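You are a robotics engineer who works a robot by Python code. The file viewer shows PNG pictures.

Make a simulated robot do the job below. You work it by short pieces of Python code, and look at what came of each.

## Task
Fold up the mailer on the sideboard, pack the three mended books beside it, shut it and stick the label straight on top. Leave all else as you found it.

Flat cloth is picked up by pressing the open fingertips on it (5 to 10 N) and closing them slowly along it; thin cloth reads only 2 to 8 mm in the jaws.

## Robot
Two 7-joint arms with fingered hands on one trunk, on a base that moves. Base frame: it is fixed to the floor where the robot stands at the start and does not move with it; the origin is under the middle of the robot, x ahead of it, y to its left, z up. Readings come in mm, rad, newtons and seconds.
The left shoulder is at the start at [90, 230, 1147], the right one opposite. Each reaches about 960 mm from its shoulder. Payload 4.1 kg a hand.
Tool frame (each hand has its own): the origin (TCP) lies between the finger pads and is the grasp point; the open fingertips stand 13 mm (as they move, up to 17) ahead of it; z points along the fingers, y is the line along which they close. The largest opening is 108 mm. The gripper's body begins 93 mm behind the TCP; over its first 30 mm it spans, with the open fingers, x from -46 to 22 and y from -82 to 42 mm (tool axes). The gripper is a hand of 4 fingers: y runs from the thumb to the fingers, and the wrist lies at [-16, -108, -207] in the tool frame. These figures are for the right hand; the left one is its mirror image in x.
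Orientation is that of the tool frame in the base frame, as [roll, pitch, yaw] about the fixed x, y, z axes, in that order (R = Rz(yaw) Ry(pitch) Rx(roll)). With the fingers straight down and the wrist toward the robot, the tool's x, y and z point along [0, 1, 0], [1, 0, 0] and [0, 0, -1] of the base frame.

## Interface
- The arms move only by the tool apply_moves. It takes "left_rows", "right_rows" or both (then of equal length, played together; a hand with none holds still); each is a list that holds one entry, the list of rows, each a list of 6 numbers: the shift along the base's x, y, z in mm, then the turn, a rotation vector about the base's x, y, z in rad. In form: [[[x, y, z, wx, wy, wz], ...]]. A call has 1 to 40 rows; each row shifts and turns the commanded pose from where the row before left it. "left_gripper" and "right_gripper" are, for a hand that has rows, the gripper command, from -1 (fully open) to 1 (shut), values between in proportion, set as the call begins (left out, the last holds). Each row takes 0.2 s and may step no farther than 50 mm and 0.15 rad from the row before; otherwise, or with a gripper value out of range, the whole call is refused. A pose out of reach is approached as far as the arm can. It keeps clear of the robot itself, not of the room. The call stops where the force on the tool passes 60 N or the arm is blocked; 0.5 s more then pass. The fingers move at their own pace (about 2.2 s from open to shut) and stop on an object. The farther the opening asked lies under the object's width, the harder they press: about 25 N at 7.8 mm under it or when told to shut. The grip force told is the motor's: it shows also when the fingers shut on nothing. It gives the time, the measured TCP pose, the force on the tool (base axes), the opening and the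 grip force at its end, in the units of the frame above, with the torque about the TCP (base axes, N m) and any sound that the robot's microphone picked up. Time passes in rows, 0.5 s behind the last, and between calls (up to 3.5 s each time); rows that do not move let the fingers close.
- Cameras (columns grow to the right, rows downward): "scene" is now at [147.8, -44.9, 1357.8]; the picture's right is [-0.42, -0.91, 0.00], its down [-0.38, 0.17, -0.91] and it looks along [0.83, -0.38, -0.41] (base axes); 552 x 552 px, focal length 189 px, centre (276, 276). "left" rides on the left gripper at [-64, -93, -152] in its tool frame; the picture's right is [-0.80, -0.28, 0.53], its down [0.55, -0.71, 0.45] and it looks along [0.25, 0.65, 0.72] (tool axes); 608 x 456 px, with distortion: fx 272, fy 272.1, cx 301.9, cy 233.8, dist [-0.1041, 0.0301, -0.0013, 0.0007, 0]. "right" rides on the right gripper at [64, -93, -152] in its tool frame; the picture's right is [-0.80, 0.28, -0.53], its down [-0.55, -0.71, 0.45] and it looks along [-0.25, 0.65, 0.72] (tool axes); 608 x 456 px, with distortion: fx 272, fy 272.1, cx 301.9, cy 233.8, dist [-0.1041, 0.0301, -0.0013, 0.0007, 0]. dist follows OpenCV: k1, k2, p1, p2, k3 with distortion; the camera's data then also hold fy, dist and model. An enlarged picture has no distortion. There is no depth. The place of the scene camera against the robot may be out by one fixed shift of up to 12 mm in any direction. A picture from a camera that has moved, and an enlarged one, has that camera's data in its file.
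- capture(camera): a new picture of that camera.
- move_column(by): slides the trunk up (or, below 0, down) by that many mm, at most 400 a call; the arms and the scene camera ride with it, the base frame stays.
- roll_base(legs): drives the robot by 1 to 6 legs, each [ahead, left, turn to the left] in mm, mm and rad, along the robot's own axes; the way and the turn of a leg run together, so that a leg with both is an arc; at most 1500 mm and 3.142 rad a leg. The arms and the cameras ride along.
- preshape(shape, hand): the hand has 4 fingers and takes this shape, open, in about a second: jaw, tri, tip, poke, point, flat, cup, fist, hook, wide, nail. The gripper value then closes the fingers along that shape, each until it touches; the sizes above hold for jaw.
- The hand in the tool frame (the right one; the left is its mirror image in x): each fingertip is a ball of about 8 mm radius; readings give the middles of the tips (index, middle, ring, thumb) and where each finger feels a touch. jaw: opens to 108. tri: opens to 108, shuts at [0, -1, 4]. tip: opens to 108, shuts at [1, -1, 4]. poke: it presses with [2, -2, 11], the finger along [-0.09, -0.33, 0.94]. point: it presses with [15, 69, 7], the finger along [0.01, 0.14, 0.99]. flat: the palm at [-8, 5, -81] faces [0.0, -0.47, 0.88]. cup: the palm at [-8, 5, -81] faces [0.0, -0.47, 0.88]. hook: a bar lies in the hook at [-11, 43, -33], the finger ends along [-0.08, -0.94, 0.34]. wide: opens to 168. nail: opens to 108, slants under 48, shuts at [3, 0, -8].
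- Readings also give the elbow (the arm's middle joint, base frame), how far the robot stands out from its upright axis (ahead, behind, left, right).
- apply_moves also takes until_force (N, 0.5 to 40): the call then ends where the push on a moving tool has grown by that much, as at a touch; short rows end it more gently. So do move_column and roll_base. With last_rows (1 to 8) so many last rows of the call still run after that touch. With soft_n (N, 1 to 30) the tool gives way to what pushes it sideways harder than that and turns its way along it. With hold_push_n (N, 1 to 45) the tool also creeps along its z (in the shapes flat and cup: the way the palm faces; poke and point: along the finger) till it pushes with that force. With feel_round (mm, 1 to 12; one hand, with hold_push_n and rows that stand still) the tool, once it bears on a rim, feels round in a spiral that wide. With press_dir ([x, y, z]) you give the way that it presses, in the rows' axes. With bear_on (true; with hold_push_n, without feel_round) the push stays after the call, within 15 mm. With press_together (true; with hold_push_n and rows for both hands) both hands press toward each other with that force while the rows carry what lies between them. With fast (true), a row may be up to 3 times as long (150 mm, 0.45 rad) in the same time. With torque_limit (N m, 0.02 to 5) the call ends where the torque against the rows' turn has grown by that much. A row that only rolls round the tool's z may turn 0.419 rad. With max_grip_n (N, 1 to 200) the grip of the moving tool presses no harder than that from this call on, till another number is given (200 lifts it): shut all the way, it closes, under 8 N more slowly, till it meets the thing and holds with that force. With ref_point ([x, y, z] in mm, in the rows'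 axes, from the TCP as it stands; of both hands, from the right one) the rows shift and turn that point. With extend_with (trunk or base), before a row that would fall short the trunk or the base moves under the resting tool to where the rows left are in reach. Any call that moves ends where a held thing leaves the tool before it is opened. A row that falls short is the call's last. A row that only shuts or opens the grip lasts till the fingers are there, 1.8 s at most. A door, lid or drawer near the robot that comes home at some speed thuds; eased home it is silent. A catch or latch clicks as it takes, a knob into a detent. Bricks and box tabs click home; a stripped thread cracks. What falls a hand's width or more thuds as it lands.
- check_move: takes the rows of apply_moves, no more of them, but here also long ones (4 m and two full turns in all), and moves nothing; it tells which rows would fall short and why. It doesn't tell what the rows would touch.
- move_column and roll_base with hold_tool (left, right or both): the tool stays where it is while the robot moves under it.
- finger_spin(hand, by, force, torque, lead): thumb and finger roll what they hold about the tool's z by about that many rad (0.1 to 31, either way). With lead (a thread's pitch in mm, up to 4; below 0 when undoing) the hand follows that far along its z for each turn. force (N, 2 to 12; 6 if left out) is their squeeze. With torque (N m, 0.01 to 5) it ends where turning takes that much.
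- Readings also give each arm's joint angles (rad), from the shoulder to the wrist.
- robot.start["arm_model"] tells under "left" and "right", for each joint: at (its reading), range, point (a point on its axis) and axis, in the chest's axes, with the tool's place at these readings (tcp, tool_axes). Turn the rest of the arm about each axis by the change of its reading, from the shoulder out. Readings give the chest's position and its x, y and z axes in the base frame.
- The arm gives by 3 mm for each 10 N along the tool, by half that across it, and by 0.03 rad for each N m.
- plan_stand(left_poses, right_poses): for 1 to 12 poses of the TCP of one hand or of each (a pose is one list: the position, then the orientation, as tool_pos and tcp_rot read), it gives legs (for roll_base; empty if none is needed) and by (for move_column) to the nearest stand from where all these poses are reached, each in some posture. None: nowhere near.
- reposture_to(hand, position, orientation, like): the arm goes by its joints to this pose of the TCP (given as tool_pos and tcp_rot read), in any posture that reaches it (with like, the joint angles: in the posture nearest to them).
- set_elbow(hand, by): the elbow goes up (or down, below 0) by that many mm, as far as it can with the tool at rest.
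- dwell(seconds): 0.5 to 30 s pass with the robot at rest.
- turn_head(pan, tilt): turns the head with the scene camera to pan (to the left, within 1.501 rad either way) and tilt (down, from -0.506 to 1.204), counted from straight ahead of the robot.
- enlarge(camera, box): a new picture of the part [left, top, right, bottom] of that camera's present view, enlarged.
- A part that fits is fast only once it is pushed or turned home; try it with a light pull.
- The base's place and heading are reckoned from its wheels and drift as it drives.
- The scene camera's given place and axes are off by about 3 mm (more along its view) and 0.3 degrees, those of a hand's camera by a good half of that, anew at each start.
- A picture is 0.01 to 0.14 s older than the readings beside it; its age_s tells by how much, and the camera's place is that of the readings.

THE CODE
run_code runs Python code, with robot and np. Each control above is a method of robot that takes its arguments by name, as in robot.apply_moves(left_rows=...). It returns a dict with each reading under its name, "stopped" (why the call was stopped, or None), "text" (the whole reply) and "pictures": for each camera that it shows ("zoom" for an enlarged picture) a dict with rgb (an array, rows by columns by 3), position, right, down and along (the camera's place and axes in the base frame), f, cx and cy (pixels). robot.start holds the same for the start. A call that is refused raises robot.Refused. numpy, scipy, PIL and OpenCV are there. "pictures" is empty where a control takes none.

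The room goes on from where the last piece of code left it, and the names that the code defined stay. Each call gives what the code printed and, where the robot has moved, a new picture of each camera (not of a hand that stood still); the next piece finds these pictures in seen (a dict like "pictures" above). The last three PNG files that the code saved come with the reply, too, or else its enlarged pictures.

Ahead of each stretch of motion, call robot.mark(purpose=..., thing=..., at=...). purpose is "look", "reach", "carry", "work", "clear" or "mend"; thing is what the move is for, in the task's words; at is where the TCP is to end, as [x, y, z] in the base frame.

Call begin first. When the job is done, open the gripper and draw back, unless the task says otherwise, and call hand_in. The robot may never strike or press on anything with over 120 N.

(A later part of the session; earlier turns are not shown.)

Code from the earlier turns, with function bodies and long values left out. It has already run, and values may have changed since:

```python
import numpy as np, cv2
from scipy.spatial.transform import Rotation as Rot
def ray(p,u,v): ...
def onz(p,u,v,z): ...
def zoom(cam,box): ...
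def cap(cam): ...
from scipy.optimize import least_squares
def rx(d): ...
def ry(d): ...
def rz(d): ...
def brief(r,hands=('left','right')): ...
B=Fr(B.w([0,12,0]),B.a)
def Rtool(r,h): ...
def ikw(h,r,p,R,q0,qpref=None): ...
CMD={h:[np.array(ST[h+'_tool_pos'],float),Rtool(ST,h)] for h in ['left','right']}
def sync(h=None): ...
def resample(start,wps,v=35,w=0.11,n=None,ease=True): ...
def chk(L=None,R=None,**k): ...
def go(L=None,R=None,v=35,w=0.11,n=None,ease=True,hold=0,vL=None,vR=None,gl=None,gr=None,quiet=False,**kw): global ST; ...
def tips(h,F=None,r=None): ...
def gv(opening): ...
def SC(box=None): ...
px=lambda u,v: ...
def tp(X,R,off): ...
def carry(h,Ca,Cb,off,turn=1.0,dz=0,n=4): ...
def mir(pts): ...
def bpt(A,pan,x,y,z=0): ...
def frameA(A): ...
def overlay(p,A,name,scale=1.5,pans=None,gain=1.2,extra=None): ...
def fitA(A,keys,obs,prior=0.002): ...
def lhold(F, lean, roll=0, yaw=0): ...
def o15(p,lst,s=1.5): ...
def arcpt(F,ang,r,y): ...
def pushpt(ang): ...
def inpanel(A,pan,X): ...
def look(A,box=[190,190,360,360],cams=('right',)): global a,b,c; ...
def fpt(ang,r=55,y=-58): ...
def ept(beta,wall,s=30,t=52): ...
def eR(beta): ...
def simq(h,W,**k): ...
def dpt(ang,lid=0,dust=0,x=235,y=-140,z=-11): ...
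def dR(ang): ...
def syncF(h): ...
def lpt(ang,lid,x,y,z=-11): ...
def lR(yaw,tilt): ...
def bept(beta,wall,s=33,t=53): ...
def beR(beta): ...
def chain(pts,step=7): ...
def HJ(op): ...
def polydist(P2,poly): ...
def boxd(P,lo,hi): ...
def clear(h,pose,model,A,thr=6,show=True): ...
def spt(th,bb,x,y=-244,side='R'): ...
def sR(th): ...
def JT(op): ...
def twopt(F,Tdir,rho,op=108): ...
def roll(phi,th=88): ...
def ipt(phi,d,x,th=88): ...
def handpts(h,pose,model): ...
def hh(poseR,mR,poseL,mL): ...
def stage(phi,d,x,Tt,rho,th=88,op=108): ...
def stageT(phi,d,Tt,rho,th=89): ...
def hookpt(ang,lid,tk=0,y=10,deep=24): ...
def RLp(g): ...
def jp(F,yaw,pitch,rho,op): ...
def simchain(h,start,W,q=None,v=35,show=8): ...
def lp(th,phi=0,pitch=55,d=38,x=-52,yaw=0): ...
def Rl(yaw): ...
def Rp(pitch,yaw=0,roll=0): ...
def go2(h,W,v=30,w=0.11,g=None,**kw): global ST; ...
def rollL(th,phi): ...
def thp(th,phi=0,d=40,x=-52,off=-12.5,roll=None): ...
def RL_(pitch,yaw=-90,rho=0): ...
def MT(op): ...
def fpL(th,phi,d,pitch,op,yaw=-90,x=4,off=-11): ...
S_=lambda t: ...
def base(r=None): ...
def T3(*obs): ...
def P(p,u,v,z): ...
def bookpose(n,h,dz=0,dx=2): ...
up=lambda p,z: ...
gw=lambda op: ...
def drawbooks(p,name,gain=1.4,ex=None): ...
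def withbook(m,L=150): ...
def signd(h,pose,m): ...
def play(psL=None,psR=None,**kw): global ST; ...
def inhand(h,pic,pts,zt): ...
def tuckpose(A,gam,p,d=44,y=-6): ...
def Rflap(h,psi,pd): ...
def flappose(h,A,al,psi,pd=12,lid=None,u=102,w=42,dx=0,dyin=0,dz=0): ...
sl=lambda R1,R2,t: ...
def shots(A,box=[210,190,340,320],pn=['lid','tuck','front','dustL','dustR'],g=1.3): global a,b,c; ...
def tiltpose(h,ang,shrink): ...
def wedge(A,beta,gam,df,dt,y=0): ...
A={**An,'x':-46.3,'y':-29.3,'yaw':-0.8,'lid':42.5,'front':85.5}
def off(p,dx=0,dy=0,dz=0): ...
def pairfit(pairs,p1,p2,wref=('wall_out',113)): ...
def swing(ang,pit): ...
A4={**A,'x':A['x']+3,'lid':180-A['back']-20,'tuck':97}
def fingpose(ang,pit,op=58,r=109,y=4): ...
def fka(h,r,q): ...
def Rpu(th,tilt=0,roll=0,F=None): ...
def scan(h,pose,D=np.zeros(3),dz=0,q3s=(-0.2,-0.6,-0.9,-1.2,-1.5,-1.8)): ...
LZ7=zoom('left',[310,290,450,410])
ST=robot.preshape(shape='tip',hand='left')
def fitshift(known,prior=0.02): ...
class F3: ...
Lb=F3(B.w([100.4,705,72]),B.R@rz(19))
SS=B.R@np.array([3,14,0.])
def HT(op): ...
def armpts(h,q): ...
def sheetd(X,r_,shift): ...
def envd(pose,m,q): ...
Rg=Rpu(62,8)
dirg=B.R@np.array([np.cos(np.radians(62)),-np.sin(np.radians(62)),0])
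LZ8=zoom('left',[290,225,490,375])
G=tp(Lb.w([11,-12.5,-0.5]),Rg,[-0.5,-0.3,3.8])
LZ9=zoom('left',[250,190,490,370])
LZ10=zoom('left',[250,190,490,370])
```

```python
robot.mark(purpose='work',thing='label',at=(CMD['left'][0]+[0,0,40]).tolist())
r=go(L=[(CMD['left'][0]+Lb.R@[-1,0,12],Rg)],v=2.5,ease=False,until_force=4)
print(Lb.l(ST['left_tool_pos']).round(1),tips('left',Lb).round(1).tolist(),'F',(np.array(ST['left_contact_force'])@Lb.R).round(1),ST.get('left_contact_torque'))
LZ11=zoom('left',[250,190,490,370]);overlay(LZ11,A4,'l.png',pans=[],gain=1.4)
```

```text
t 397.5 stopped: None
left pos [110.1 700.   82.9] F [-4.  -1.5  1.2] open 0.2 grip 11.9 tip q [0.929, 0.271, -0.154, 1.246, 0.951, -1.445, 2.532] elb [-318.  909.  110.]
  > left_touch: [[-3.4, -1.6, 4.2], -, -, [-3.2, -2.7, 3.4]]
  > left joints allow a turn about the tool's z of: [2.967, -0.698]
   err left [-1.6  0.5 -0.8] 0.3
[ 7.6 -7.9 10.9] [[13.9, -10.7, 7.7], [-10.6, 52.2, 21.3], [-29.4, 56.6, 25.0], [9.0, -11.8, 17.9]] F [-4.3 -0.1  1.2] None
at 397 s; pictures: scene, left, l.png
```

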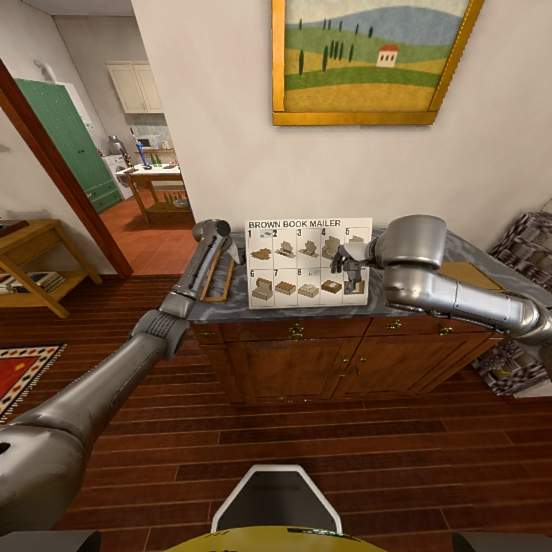

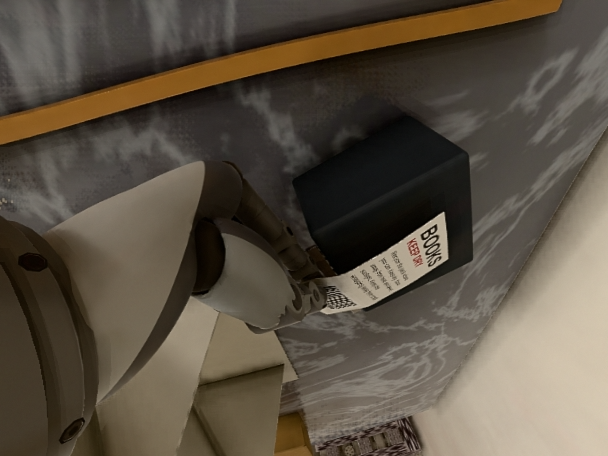

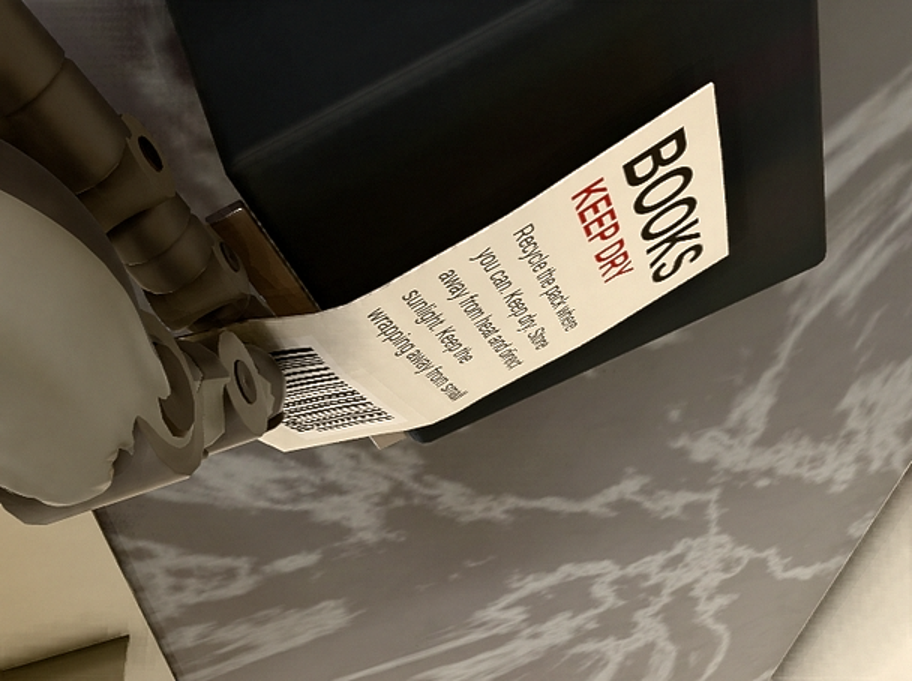

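```python
def onY(p,u,v,y,F=Lb):
    o,d=ray(p,u/1.5,v/1.5);o=F.l(o);d=d@F.R;return (o+d*(y-o[1])/d[1]).round(1)
print('before',[onY(LZ10,u,v,4.5).tolist() for u,v in ((705,87),(480,200),(280,297))])
print('left edge',[onY(LZ11,u,v,4.5)[[0,2]].tolist() for u,v in ((713,82),(630,137),(555,187),(450,246),(350,302),(318,311),(270,319),(235,326))])
print('right edge',[onY(LZ11,u,v,-69.5)[[0,2]].tolist() for u,v in ((728,254),(660,295),(585,340),(520,378),(445,419),(410,430),(350,441),(284,451))])
print('before right',[onY(LZ10,u,v,-69.5).tolist() for u,v in ((739,315),(282,519))])
print('bar',onY(LZ10,207,269,17),onY(LZ11,207,220,17),'disp back corner',onY(LZ10,851,298,-95),onY(LZ11,826,252,-95))
print(r['text'])
```

```text
before [[109.0, 4.5, 1.5], [68.1, 4.5, 2.1], [29.4, 4.5, 2.0]]
left edge [[107.4, 15.0], [91.4, 17.7], [76.9, 20.2], [57.3, 21.7], [38.3, 23.2], [32.7, 22.0], [24.3, 19.0], [18.0, 17.0]]
right edge [[113.6, 0.7], [96.2, 2.9], [76.9, 5.3], [60.1, 7.2], [40.7, 8.7], [32.4, 7.6], [18.3, 3.8], [2.3, -1.2]]
before right [[109.8, -69.5, 1.9], [-1.2, -69.5, 1.6]]
bar [21.2 17.  -0.5] [21.9 17.   2.8] disp back corner [139.1 -95.   -4. ] [139.2 -95.   -4. ]
t: 397.5
left_tool_pos: [597.7, 471.0, 1096.9]
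left_tcp_rot: [-1.707, -0.004, -2.333]
left_contact_force: [-3.3, -2.7, 1.2]
left_wrist_torque: [-0.01, 0.05, 0.06]
left_opening: 0.2
left_grasp_force: 11.9
left_shape: tip
left_fingertips: [[-5.8, 2.6, 4.2], [8.6, -1.8, -63.0], [26.5, -4.4, -70.7], [-0.7, -7.5, 3.1]]
left_touch: [[-3.4, -1.6, 4.2], -, -, [-3.2, -2.7, 3.4]]
left_joint angles: [0.929, 0.271, -0.154, 1.246, 0.951, -1.445, 2.532]
left_elbow: [125.1, 535.3, 1123.5]
right_tool_pos: [398.8, 141.5, 1185.8]
right_tcp_rot: [3.005, -0.004, 2.032]
right_contact_force: [-0.5, -0.1, 0.7]
right_wrist_torque: [0.05, -0.01, 0.01]
right_opening: 57.7
right_grasp_force: 0.0
right_shape: jaw
right_fingertips: [[7.9, 37.7, 3.9], [-8.9, 36.0, 4.6], [-27.4, 37.0, 0.1], [-3.4, -37.1, 2.3]]
right_joint angles: [0.89, 1.018, -0.688, 2.522, 0.784, -1.698, 1.246]
right_elbow: [299.8, -241.7, 1230.6]
left joints allow a turn about the tool's z of: [2.967, -0.698]
trunk travel left (down, up): [-823.0, 117.0]
robot x, y, heading: [-179.4, 142.6, 0.316]
stands out: [859.0, 289.0, 353.0, 593.0]
chest position: [-174.3, 142.2, 1315.6]
chest axes: [[0.951, 0.309, -0.0039], [-0.309, 0.951, 0.0009], [0.004, 0.0003, 1.0]]
head pan, tilt: [0.0, 0.7]
at 397 s; pictures: none, as the robot has not moved
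```

```python
p0=CMD['left'][0]
r=go(L=[(p0+Lb.R@[-4,1,3],Rg),(p0+Lb.R@[-8,6,20],Rg),(p0+Lb.R@[-12,22,48],Rg)],v=[3,7,12],ease=False,gl=1,max_grip_n=7)
print(Lb.l(ST['left_tool_pos']).round(1),ST['left_fingertips'],'F',(np.array(ST['left_contact_force'])@Lb.R).round(1))
LZ12=zoom('left',[250,170,520,372]);overlay(LZ12,A4,'l.png',pans=[],gain=1.4)
```

```text
t 399.5 stopped: None
left pos [ 92.7 717.9 129.6] F [-0.1 -0.2  0.2] open 0.2 grip 2.4 tip q [0.925, 0.309, -0.113, 1.386, 0.97, -1.56, 2.615] elb [-318.  925.  113.]
  > left_touch: [[-2.4, -2.2, 4.5], -, -, [-0.5, -3.9, 4.1]]
  > left joints allow a turn about the tool's z of: [3.316, -1.047]
   err left [-0.5  1.5 -2.1] 0.3
[-3.1 14.7 57.6] [[-2.0, 3.2, 4.4], [9.7, -3.6, -57.7], [27.5, -5.5, -66.5], [-1.6, -10.0, 3.2]] F [-0.1 -0.2  0.2]
at 400 s; pictures: scene, left, l.png
```

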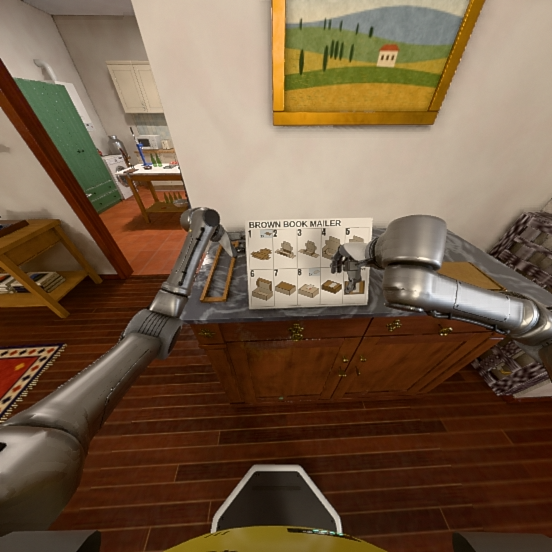

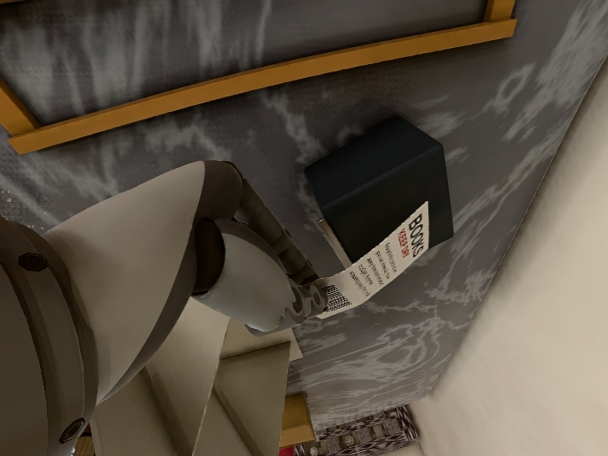

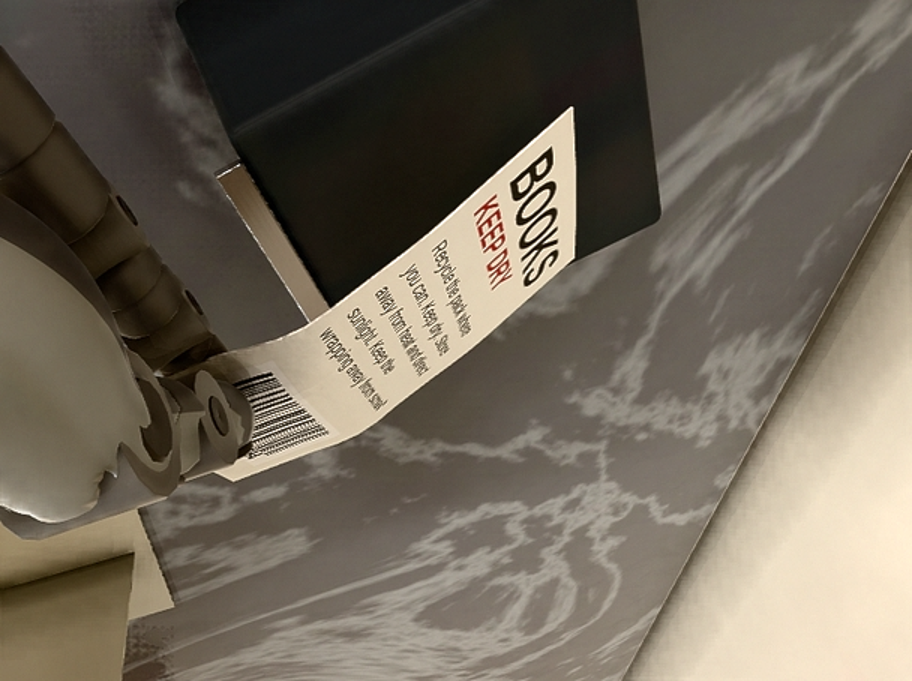

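```python
LL,LW=111.0,74.0
def labpts(x):
    # x: pos(3) of FL corner, rotvec(3), a1,a2 (droop, deg) -> 4 stations x 2 (left,right)
    R=Rot.from_rotvec(x[3:6]).as_matrix();p=np.array(x[:3],float);out=[]
    for k,a_ in enumerate((0,x[6],x[7],None)):
        out.append([p.copy(),p+R@[0,-LW,0]])
        if a_ is None: break
        R=R@ry(a_);p=p+R@[LL/3,0,0]
    return np.array(out)
def toolF(h,r=None):
    r=r or ST;return F3(r[h+'_tool_pos'],Rtool(r,h))
def fitlab(obs,x0,pinch=None,wp=1.0):
    TF=toolF('left')
    def f(x):
        Pts=labpts(x);res=[]
        for p,u,v,i,j in obs:
            o,d=ray(p,u/1.5,v/1.5);d=d/np.linalg.norm(d);Q=TF.w(Pts[i,j])-o;res+=list(Q-d*(Q@d))
        if pinch is not None: res.append(wp*(np.array(pinch)-x[:3])@Rot.from_rotvec(x[3:6]).as_matrix()[:,2])
        return np.r_[res,0.002*(x-x0)]
    s=least_squares(f,x0);x=s.x
    print('res',np.linalg.norm(s.fun[:3*len(obs)].reshape(-1,3),axis=1).round(1),'droop',x[6:].round(1))
    if pinch is not None: print('pinch in label',(Rot.from_rotvec(x[3:6]).as_matrix().T@(np.array(pinch)-x[:3])).round(1))
    return x
TF=toolF('left');R_l=TF.R.T@Lb.R
x0=np.r_[np.array([-1,-3,4])-R_l@[12,-15,0],Rot.from_matrix(R_l).as_rotvec(),25,8]
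xl=fitlab([(LZ12,308,322,1,0),(LZ12,445,218,2,0),(LZ12,572,107,3,0),(LZ12,233,481,0,1),(LZ12,352,438,1,1),(LZ12,474,345,2,1),(LZ12,576,258,3,1)],x0,pinch=[-1.5,-3,4.3])
Pw_=TF.w(labpts(xl).reshape(-1,3));print((Lb.l(Pw_)-Lb.l(TF.o)).round(1).reshape(4,2,3))
print('first panel rpy',Rot.from_matrix(Lb.R.T@TF.R@Rot.from_rotvec(xl[3:6]).as_matrix()).as_euler('xyz',degrees=True).round(1))
overlay(LZ12,A4,'l.png',pans=[],gain=1.4,extra=list(Pw_))
```

```text
res [2.  0.4 2.  0.6 2.8 1.8 1.9] droop [16.4  4. ]
pinch in label [ 11.2 -15.4  -0.2]
[[[ -8.3  11.2   5.3]
  [-11.4 -61.1 -10. ]]

 [[ 28.6   9.3   6.9]
  [ 25.5 -63.   -8.4]]

 [[ 64.5   9.6  -1.8]
  [ 61.5 -62.7 -17.1]]

 [[ 99.8  10.5 -12.9]
  [ 96.8 -61.9 -28.2]]]
first panel rpy [11.9 -2.5 -2.9]
at 400 s; pictures: l.png
```

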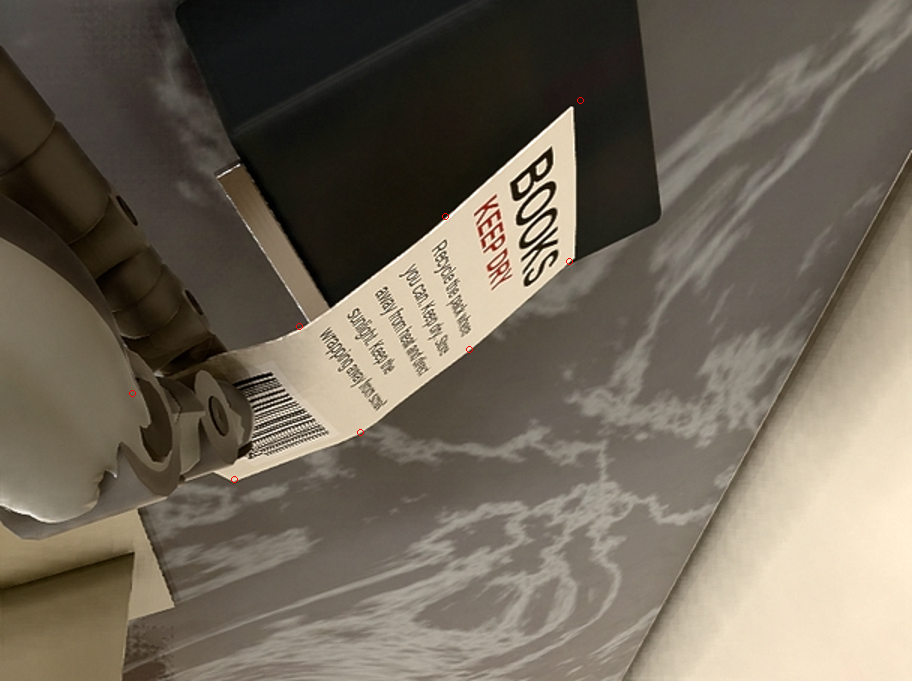

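```python
R_lt=Rot.from_rotvec(xl[3:6]).as_matrix();pin=np.array([-1.5,-3,4.3])
def laypose(Cb,px,py,h,sig,roll,yaw=0,zl=70):
    Rw=Cb.R@rz(yaw)@ry(sig)@rx(roll)      # first panel in the world
    R=Rw@R_lt.T;return tp(Cb.w([px,py,zl+h]),R,pin)
Cb=frameA({**A,'x':A['x']+3})
def lowest(pose,m,Cb,h='left'):
    out={}
    for k in m:
        X,r_=handpts(h,pose,{k:m[k]});Q=Cb.l(X);out[k]=round((boxd(Q,[-84,-120,-3],[86,120,72])-r_).min())
    return out
for sig,roll,h in ((30,0,44),(30,8,42),(30,14,40),(20,14,40),(38,10,42)):
    ps_=laypose(Cb,-23,1.6,h,sig,roll);print(sig,roll,h,lowest(ps_,HT(0),Cb))
b0=np.array([*base()[0],0.])
for by,dz in ((-50,0),(-130,0),(-210,0),(-130,110)):
    print('base y',by,'trunk',dz);scan('left',laypose(Cb,-23,1.6,42,30,10),B.R@(np.array([-735,by,0])-b0),dz,q3s=(-0.2,-0.7,-1.2))
```

```text
30 0 44 {'index': 1, 'middle': 10, 'ring': 24, 'thumb': 37, 'palm': 15, 'side': 38, 'cam': 99, 'camb': 85}
30 8 42 {'index': 9, 'middle': 13, 'ring': 28, 'thumb': 35, 'palm': 26, 'side': 47, 'cam': 109, 'camb': 96}
30 14 40 {'index': 10, 'middle': 15, 'ring': 30, 'thumb': 33, 'palm': 33, 'side': 53, 'cam': 117, 'camb': 104}
20 14 40 {'index': 7, 'middle': 10, 'ring': 22, 'thumb': 34, 'palm': 28, 'side': 43, 'cam': 131, 'camb': 118}
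38 10 42 {'index': 13, 'middle': 20, 'ring': 36, 'thumb': 35, 'palm': 33, 'side': 57, 'cam': 102, 'camb': 88}
base y -50 trunk 0
   [0.86, 0.37, -0.2, 1.55, 1.54, -1.87, 3.01] c0.000 elb [-334.  270.  100.] wr [-44. 163. 250.] link [-94. 143. 291.]
   [1.04, 0.71, -0.7, 1.54, 1.94, -1.43, 2.93] c0.000 elb [-321.  359.  196.] wr [-44. 163. 250.] link [-91. 140. 293.]
   [1.33, 0.86, -1.2, 1.51, 2.31, -1.14, 2.73] c0.000 elb [-308.  374.  302.] wr [-44. 163. 250.] link [-81. 132. 298.]
base y -130 trunk 0
   [0.84, 0.54, -0.2, 1.53, 1.68, -1.87, 2.93] c0.000 elb [-347.  252.  116.] wr [-44. 163. 250.] link [-91. 140. 293.]
   [1.01, 0.85, -0.7, 1.52, 2.05, -1.48, 2.81] c0.000 elb [-344.  325.  214.] wr [-44. 163. 250.] link [-85. 135. 296.]
   [1.29, 0.99, -1.2, 1.49, 2.38, -1.23, 2.61] c0.000 elb [-333.  334.  310.] wr [-44. 163. 250.] link [-74. 128. 300.]
base y -210 trunk 0
   [0.82, 0.69, -0.2, 1.47, 1.79, -1.9, 2.81] c0.000 elb [-363.  223.  138.] wr [-44. 163. 250.] link [-85. 135. 296.]
   [0.99, 0.96, -0.7, 1.45, 2.13, -1.56, 2.67] c0.000 elb [-366.  279.  231.] wr [-44. 163. 250.] link [-78. 130. 299.]
   [1.27, 1.08, -1.2, 1.41, 2.43, -1.35, 2.48] c0.000 elb [-357.  283.  316.] wr [-44. 163. 250.] link [-66. 124. 301.]
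base y -130 trunk 110
   [0.72, 0.43, -0.2, 1.42, 1.5, -1.84, 2.72] c0.000 elb [-373.  227.  176.] wr [-44. 163. 250.] link [-80. 132. 298.]
   [0.87, 0.74, -0.7, 1.42, 1.91, -1.45, 2.66] c0.000 elb [-356.  304.  261.] wr [-44. 163. 250.] link [-77. 130. 299.]
   [1.14, 0.88, -1.2, 1.39, 2.28, -1.18, 2.49] c0.000 elb [-331.  318.  353.] wr [-44. 163. 250.] link [-67. 124. 301.]
at 400 s; pictures: none, as the robot has not moved
```

```python
def labmodel(x):
    Pts=labpts(x);S=[]
    for i in range(3):
        for s in np.linspace(0,1,4):
            for t in np.linspace(0,1,6):
                p=(Pts[i,0]*(1-t)+Pts[i,1]*t)*(1-s)+(Pts[i+1,0]*(1-t)+Pts[i+1,1]*t)*s;S.append([-p[0],p[1],p[2],3])
    return np.array(S)
mL={**HT(0),'label':labmodel(xl)}
print('index side up?',(B.R.T@Rpu(70,8,-30)@[-1,0,0]).round(2))
for th,ro,tx,ty,tz in ((70,-30,-175,845,165),(75,-40,-165,845,160),(80,-25,-185,850,150)):
    TLp=(B.w([tx,ty,tz]),Rpu(th,6,ro));R1=CMD['left'][1]
    WL=[(B.w([55,795,148]),sl(R1,TLp[1],0.2)),(B.w([-55,845,160]),sl(R1,TLp[1],0.6)),TLp]
    q=np.array(ST['left_joint angles']);mins={}
    for p in resample(CMD['left'],WL,30,0.1):
        q,e,an,pts=ikw('left',ST,p[0],p[1],q)
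        for k,v in envd(p,mL,q).items(): mins[k]=min(mins.get(k,999),v)
    Dv=B.R@np.array([31,-762,0.]);X,r_=handpts('left',TLp,mL)
    print(th,ro,q.round(2),round(e,1),mins,'drive',round(min(sheetd(X+t*Dv,r_,SS) for t in np.linspace(0,1,40))))
    chk(L=WL,v=30,w=0.1)
```

```text
index side up? [ 0.8  0.4 -0.5]
70 -30 [ 0.6  1.2 -0.3  2.1  2.1 -1.2  3. ] 0.0 {'sheet': 48, 'strut': 32, 'disp': 31, 'bar': 46, 'rack': 75, 'table': 69} drive -2
13 rows; every row is in reach
left fingertips at the last pose, as now bent (base frame): [[283.0, 519.0, 1174.0], [240.0, 562.0, 1191.0], [225.0, 559.0, 1203.0], [288.0, 522.0, 1186.0]]
75 -40 [ 0.7  1.2 -0.3  1.9  2.3 -1.4  3. ] 0.0 {'sheet': 46, 'strut': 33, 'disp': 30, 'bar': 46, 'rack': 59, 'table': 69} drive -3
12 rows; every row is in reach
left fingertips at the last pose, as now bent (base frame): [[292.0, 521.0, 1169.0], [255.0, 569.0, 1187.0], [241.0, 569.0, 1202.0], [298.0, 525.0, 1180.0]]
80 -25 [ 0.5  0.8  0.1  2.   1.9 -1.9  3. ] 0.0 {'sheet': 45, 'strut': 32, 'disp': 31, 'bar': 46, 'rack': 66, 'table': 69} drive 3
13 rows; every row is in reach
left fingertips at the last pose, as now bent (base frame): [[272.0, 520.0, 1159.0], [236.0, 570.0, 1175.0], [219.0, 569.0, 1187.0], [276.0, 522.0, 1171.0]]
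at 400 s; pictures: scene
```

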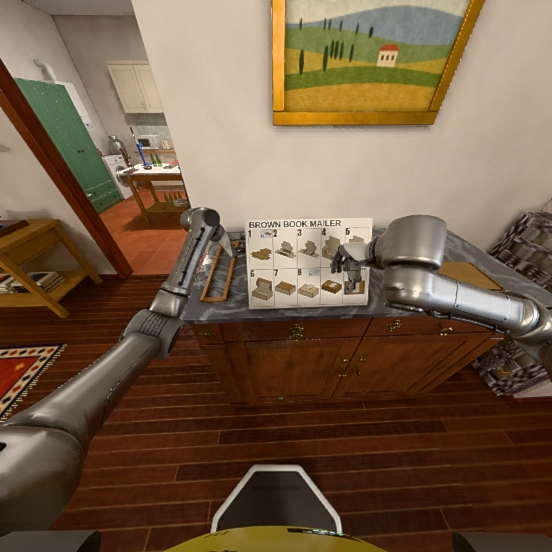

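```python
for th,ro,tx,ty,tz in ((75,25,-175,850,180),(78,10,-190,860,185),(80,0,-195,870,190)):
    TLp=(B.w([tx,ty,tz]),Rpu(th,6,ro));R1=CMD['left'][1]
    WL=[(B.w([55,795,150]),sl(R1,TLp[1],0.2)),(B.w([-55,848,170]),sl(R1,TLp[1],0.6)),TLp]
    q=np.array(ST['left_joint angles']);mins={}
    for p in resample(CMD['left'],WL,30,0.1):
        q,e,an,pts=ikw('left',ST,p[0],p[1],q)
        for k,v in envd(p,mL,q).items(): mins[k]=min(mins.get(k,999),v)
    Dv=B.R@np.array([31,-762,0.]);X,r_=handpts('left',TLp,mL)
    print(th,ro,q.round(2).tolist(),round(e,1),mins,'drive',round(min(sheetd(X+t*Dv,r_,SS) for t in np.linspace(0,1,40))))
    chk(L=WL,v=30,w=0.1)
X,r_=handpts('right',CMD['right'],HJ(58));print('right drive',round(min(sheetd(X+t*Dv,r_,SS) for t in np.linspace(0,1,40))),B.l(X+Dv).min(0).round(),B.l(X+Dv).max(0).round(),B.l(np.array(ST['right_elbow'])+Dv).round())
```

```text
75 25 [0.38, 0.54, 0.24, 2.36, 1.3, -1.78, 2.42] 0.0 {'sheet': 50, 'strut': 32, 'disp': 34, 'bar': 48, 'rack': 79, 'table': 69} drive 28
13 rows; every row is in reach
left fingertips at the last pose, as now bent (base frame): [[284.0, 524.0, 1191.0], [240.0, 569.0, 1198.0], [220.0, 567.0, 1194.0], [278.0, 521.0, 1202.0]]
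78 10 [0.44, 0.56, 0.32, 2.28, 1.53, -1.95, 2.62] 0.0 {'sheet': 48, 'strut': 33, 'disp': 33, 'bar': 47, 'rack': 80, 'table': 69} drive 33
13 rows; every row is in reach
left fingertips at the last pose, as now bent (base frame): [[266.0, 529.0, 1195.0], [224.0, 576.0, 1206.0], [204.0, 574.0, 1206.0], [263.0, 527.0, 1208.0]]
80 0 [0.47, 0.63, 0.33, 2.2, 1.7, -1.99, 2.75] 0.0 {'sheet': 48, 'strut': 32, 'disp': 33, 'bar': 47, 'rack': 80, 'table': 69} drive 36
13 rows; every row is in reach
left fingertips at the last pose, as now bent (base frame): [[257.0, 536.0, 1200.0], [219.0, 585.0, 1212.0], [199.0, 584.0, 1216.0], [257.0, 536.0, 1213.0]]
right drive 90 [-284. -355.  163.] [-110. -267.  363.] [-367. -645.  216.]
at 400 s; pictures: scene
```

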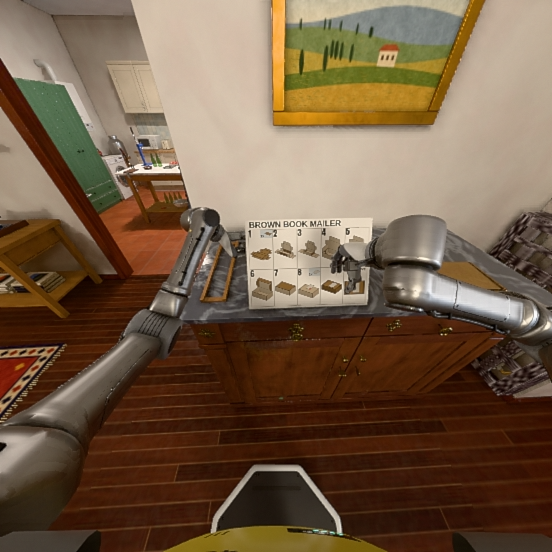

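```python
TLp=(B.w([-203,865,188]),Rpu(78,6,12));R1=CMD['left'][1]
WL=[(B.w([55,795,150]),sl(R1,TLp[1],0.2)),(B.w([-55,850,170]),sl(R1,TLp[1],0.6)),TLp]
robot.mark(purpose='carry',thing='label',at=Cb.w([-23,2,112]).tolist())
t=chk(L=WL,v=26,w=0.1)
if 'every row' in t:
    r=go2('left',WL,v=26,w=0.1,g=1,max_grip_n=8)
    print(ST['left_fingertips'])
    TF=toolF('left');Pw_=TF.w(labpts(xl).reshape(-1,3))
    LZ13=zoom('left',[250,170,520,372]);overlay(LZ13,A4,'l.png',pans=[],gain=1.2,extra=list(Pw_))
    c=SC([140,200,260,320]);overlay(c,A4,'s.png',pans=[],gain=1.1,extra=list(Pw_))
    X,r_=handpts('left',CMD['left'],mL);print('drive',round(min(sheetd(X+t*Dv,r_,SS) for t in np.linspace(0,1,40))))
```

```text
15 rows; every row is in reach
left fingertips at the last pose, as now bent (base frame): [[252.0, 529.0, 1198.0], [210.0, 576.0, 1208.0], [190.0, 575.0, 1208.0], [249.0, 527.0, 1211.0]]
t 403.1 stopped: None
left pos [-201.5  871.4  188.4] F [-0.5 -0.6 -0.3] open 0.2 grip 3.5 tip q [0.335, 0.836, 0.225, 2.307, 1.644, -1.642, 2.592] elb [-516. 1148.   77.]
  > left_touch: [[-1.4, -2.0, 4.5], -, -, [-0.4, -1.9, 3.7]]
  > left joints allow a turn about the tool's z of: [5.411, -1.396]
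   err [1.5 6.4 0.4]
[[-1.5, 4.3, 3.8], [9.4, -2.9, -63.1], [26.8, -5.0, -70.9], [-1.3, -9.3, 3.0]]
drive 47
at 403 s; pictures: scene, left, l.png, s.png
```

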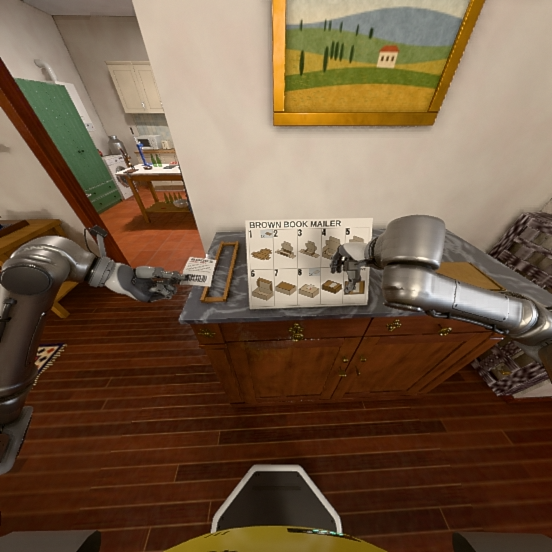

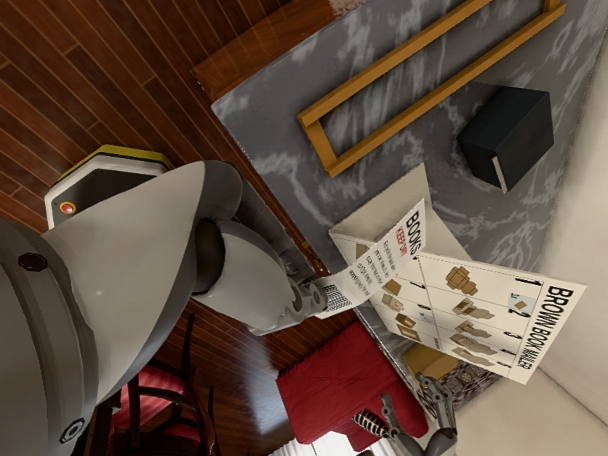

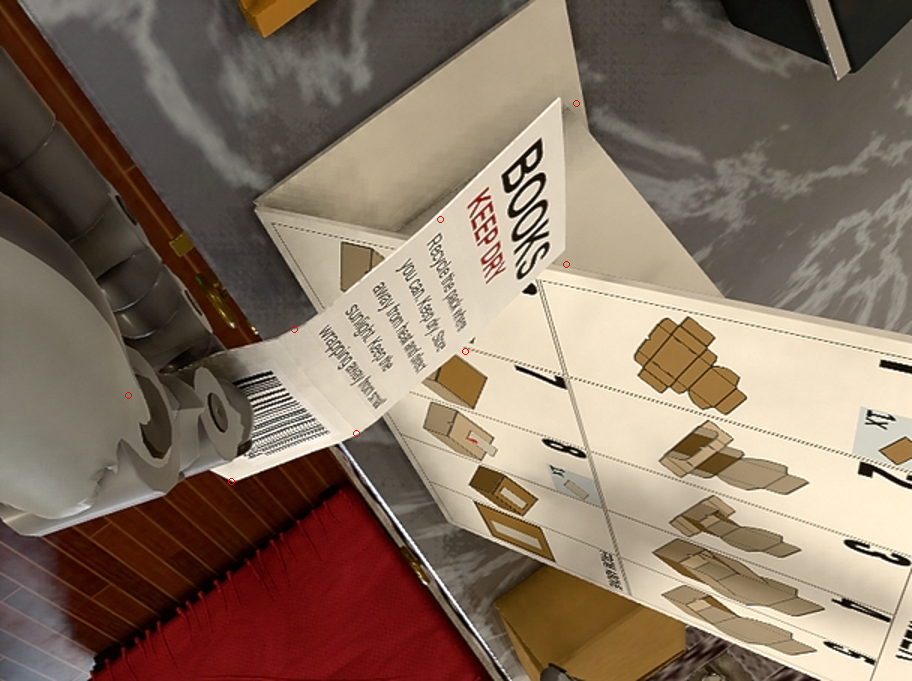

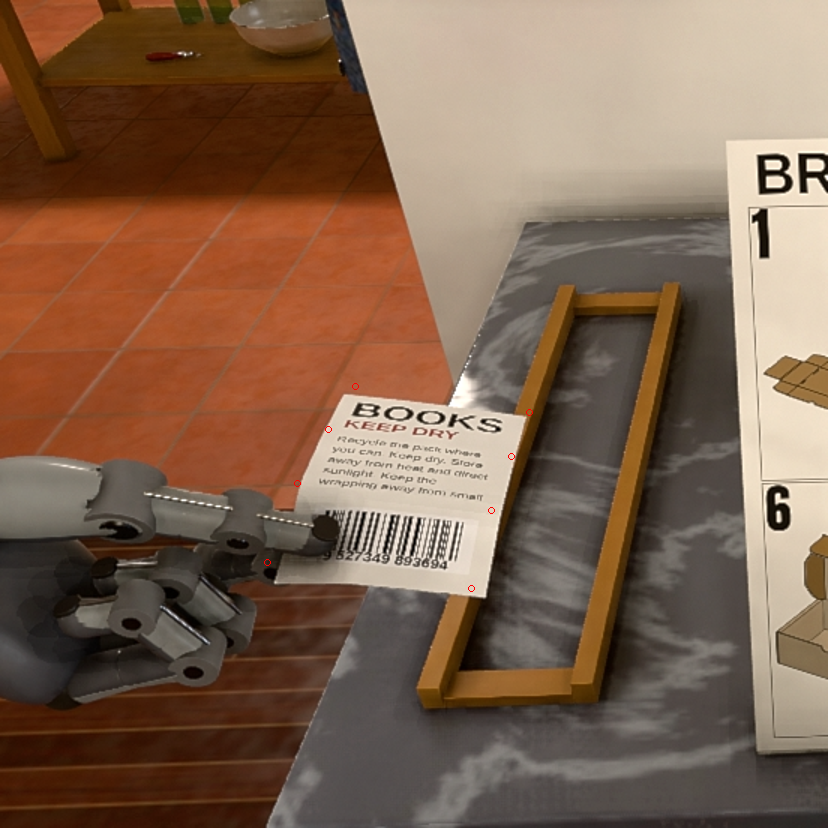

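```python
cL13=c
ST=robot.roll_base(legs=[[33,-755,0]]);sync();brief(ST);print(base(),ST['left_fingertips'])
TF=toolF('left');Pw_=TF.w(labpts(xl).reshape(-1,3))
A5={**A,'x':A['x']+3,'lid':97.5,'tuck':78,'dustL':88,'dustR':88}
c=SC([140,220,310,390]);overlay(c,A5,'s.png',pans=['lid','front'],gain=1.2,extra=list(Pw_))
b=cap('left');overlay(b,A5,'l.png',pans=['lid','front'],gain=1.2,extra=list(Pw_))
a=cap('right');overlay(a,A5,'r.png',pans=['lid','front'],gain=1.2,extra=list(Pw_))
```

```text
t 407.7 stopped: None
left pos [-175.2  131.3  189.9] F [-0.3  0.3  0.3] open 0.2 grip 3.6 tip q [0.337, 0.836, 0.225, 2.304, 1.649, -1.644, 2.587] elb [-487.  411.   79.]
right pos [-158.7 -289.   172.1] F [ 0.6  0.6 -0.3] open 57.7 grip 0.1 jaw q [0.89, 1.018, -0.688, 2.519, 0.782, -1.696, 1.243] elb [-378. -623.  216.]
  > left_touch: [[-0.8, -0.7, 3.1], -, -, [-1.0, -2.0, 4.4]]
(array([-705.3, -103.9]), np.float64(-0.48)) [[-1.5, 4.3, 3.8], [9.6, -2.3, -59.2], [27.7, -4.4, -67.2], [-0.9, -7.6, 2.4]]
at 408 s; pictures: scene, right, left, s.png, l.png, r.png
```

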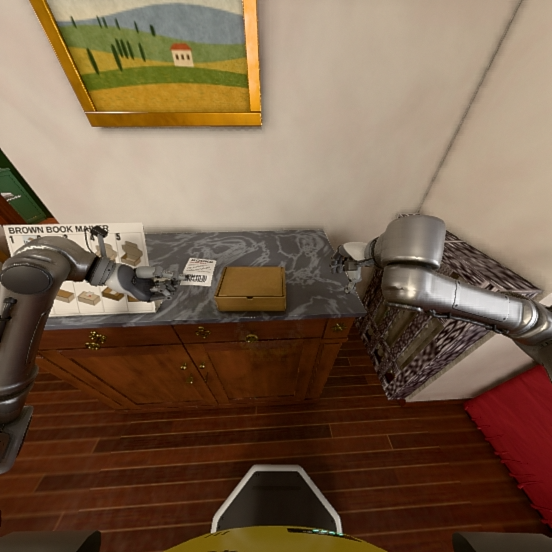

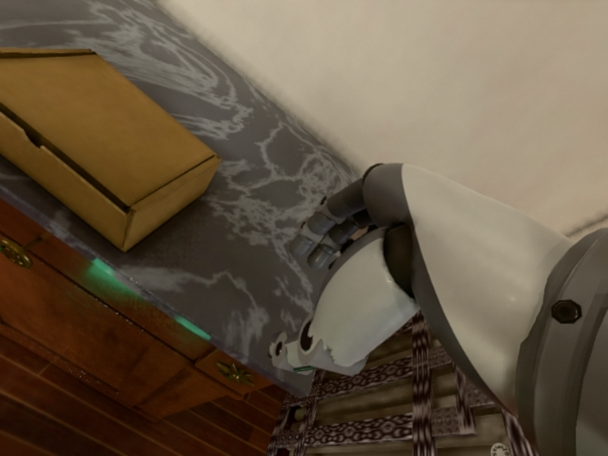

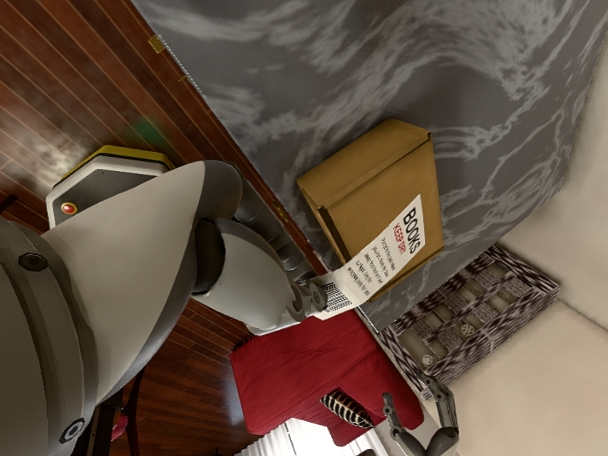

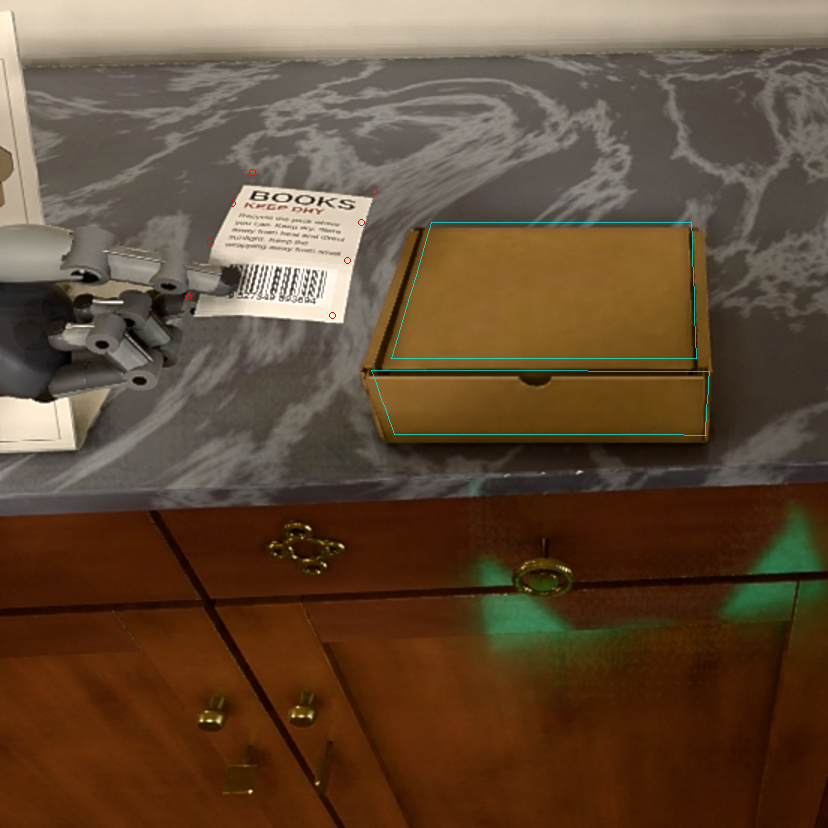

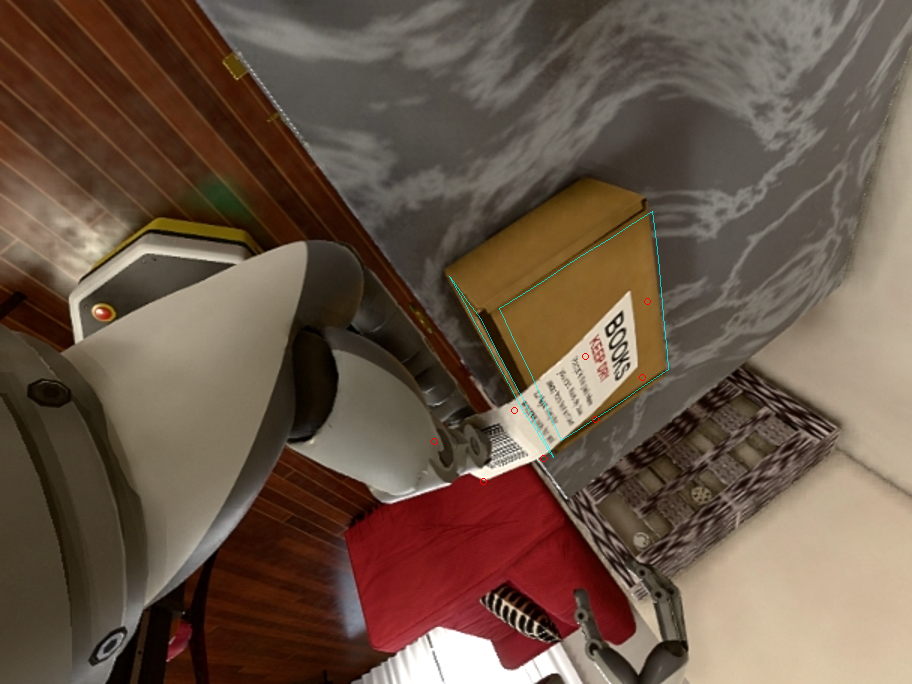

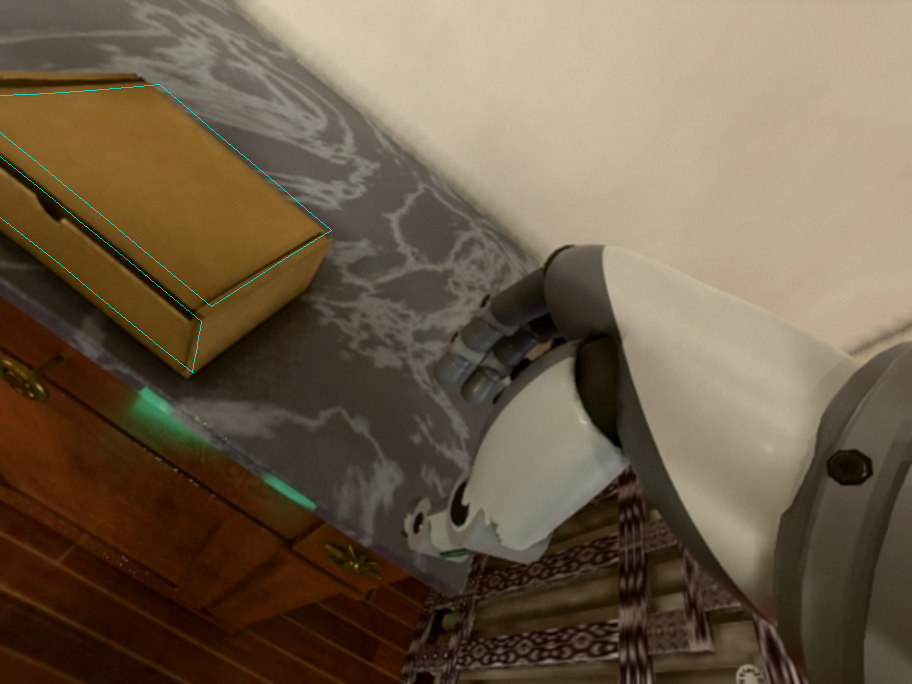

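```python
c=SC([175,225,295,345]);overlay(c,A5,'s.png',pans=[],gain=1.3)
b=zoom('left',[255,105,535,330]);overlay(b,A5,'l.png',pans=[],gain=1.3)
a=zoom('right',[0,35,280,260]);overlay(a,A5,'r.png',pans=[],gain=1.5)
```

```text
at 408 s; pictures: s.png, l.png, r.png
```

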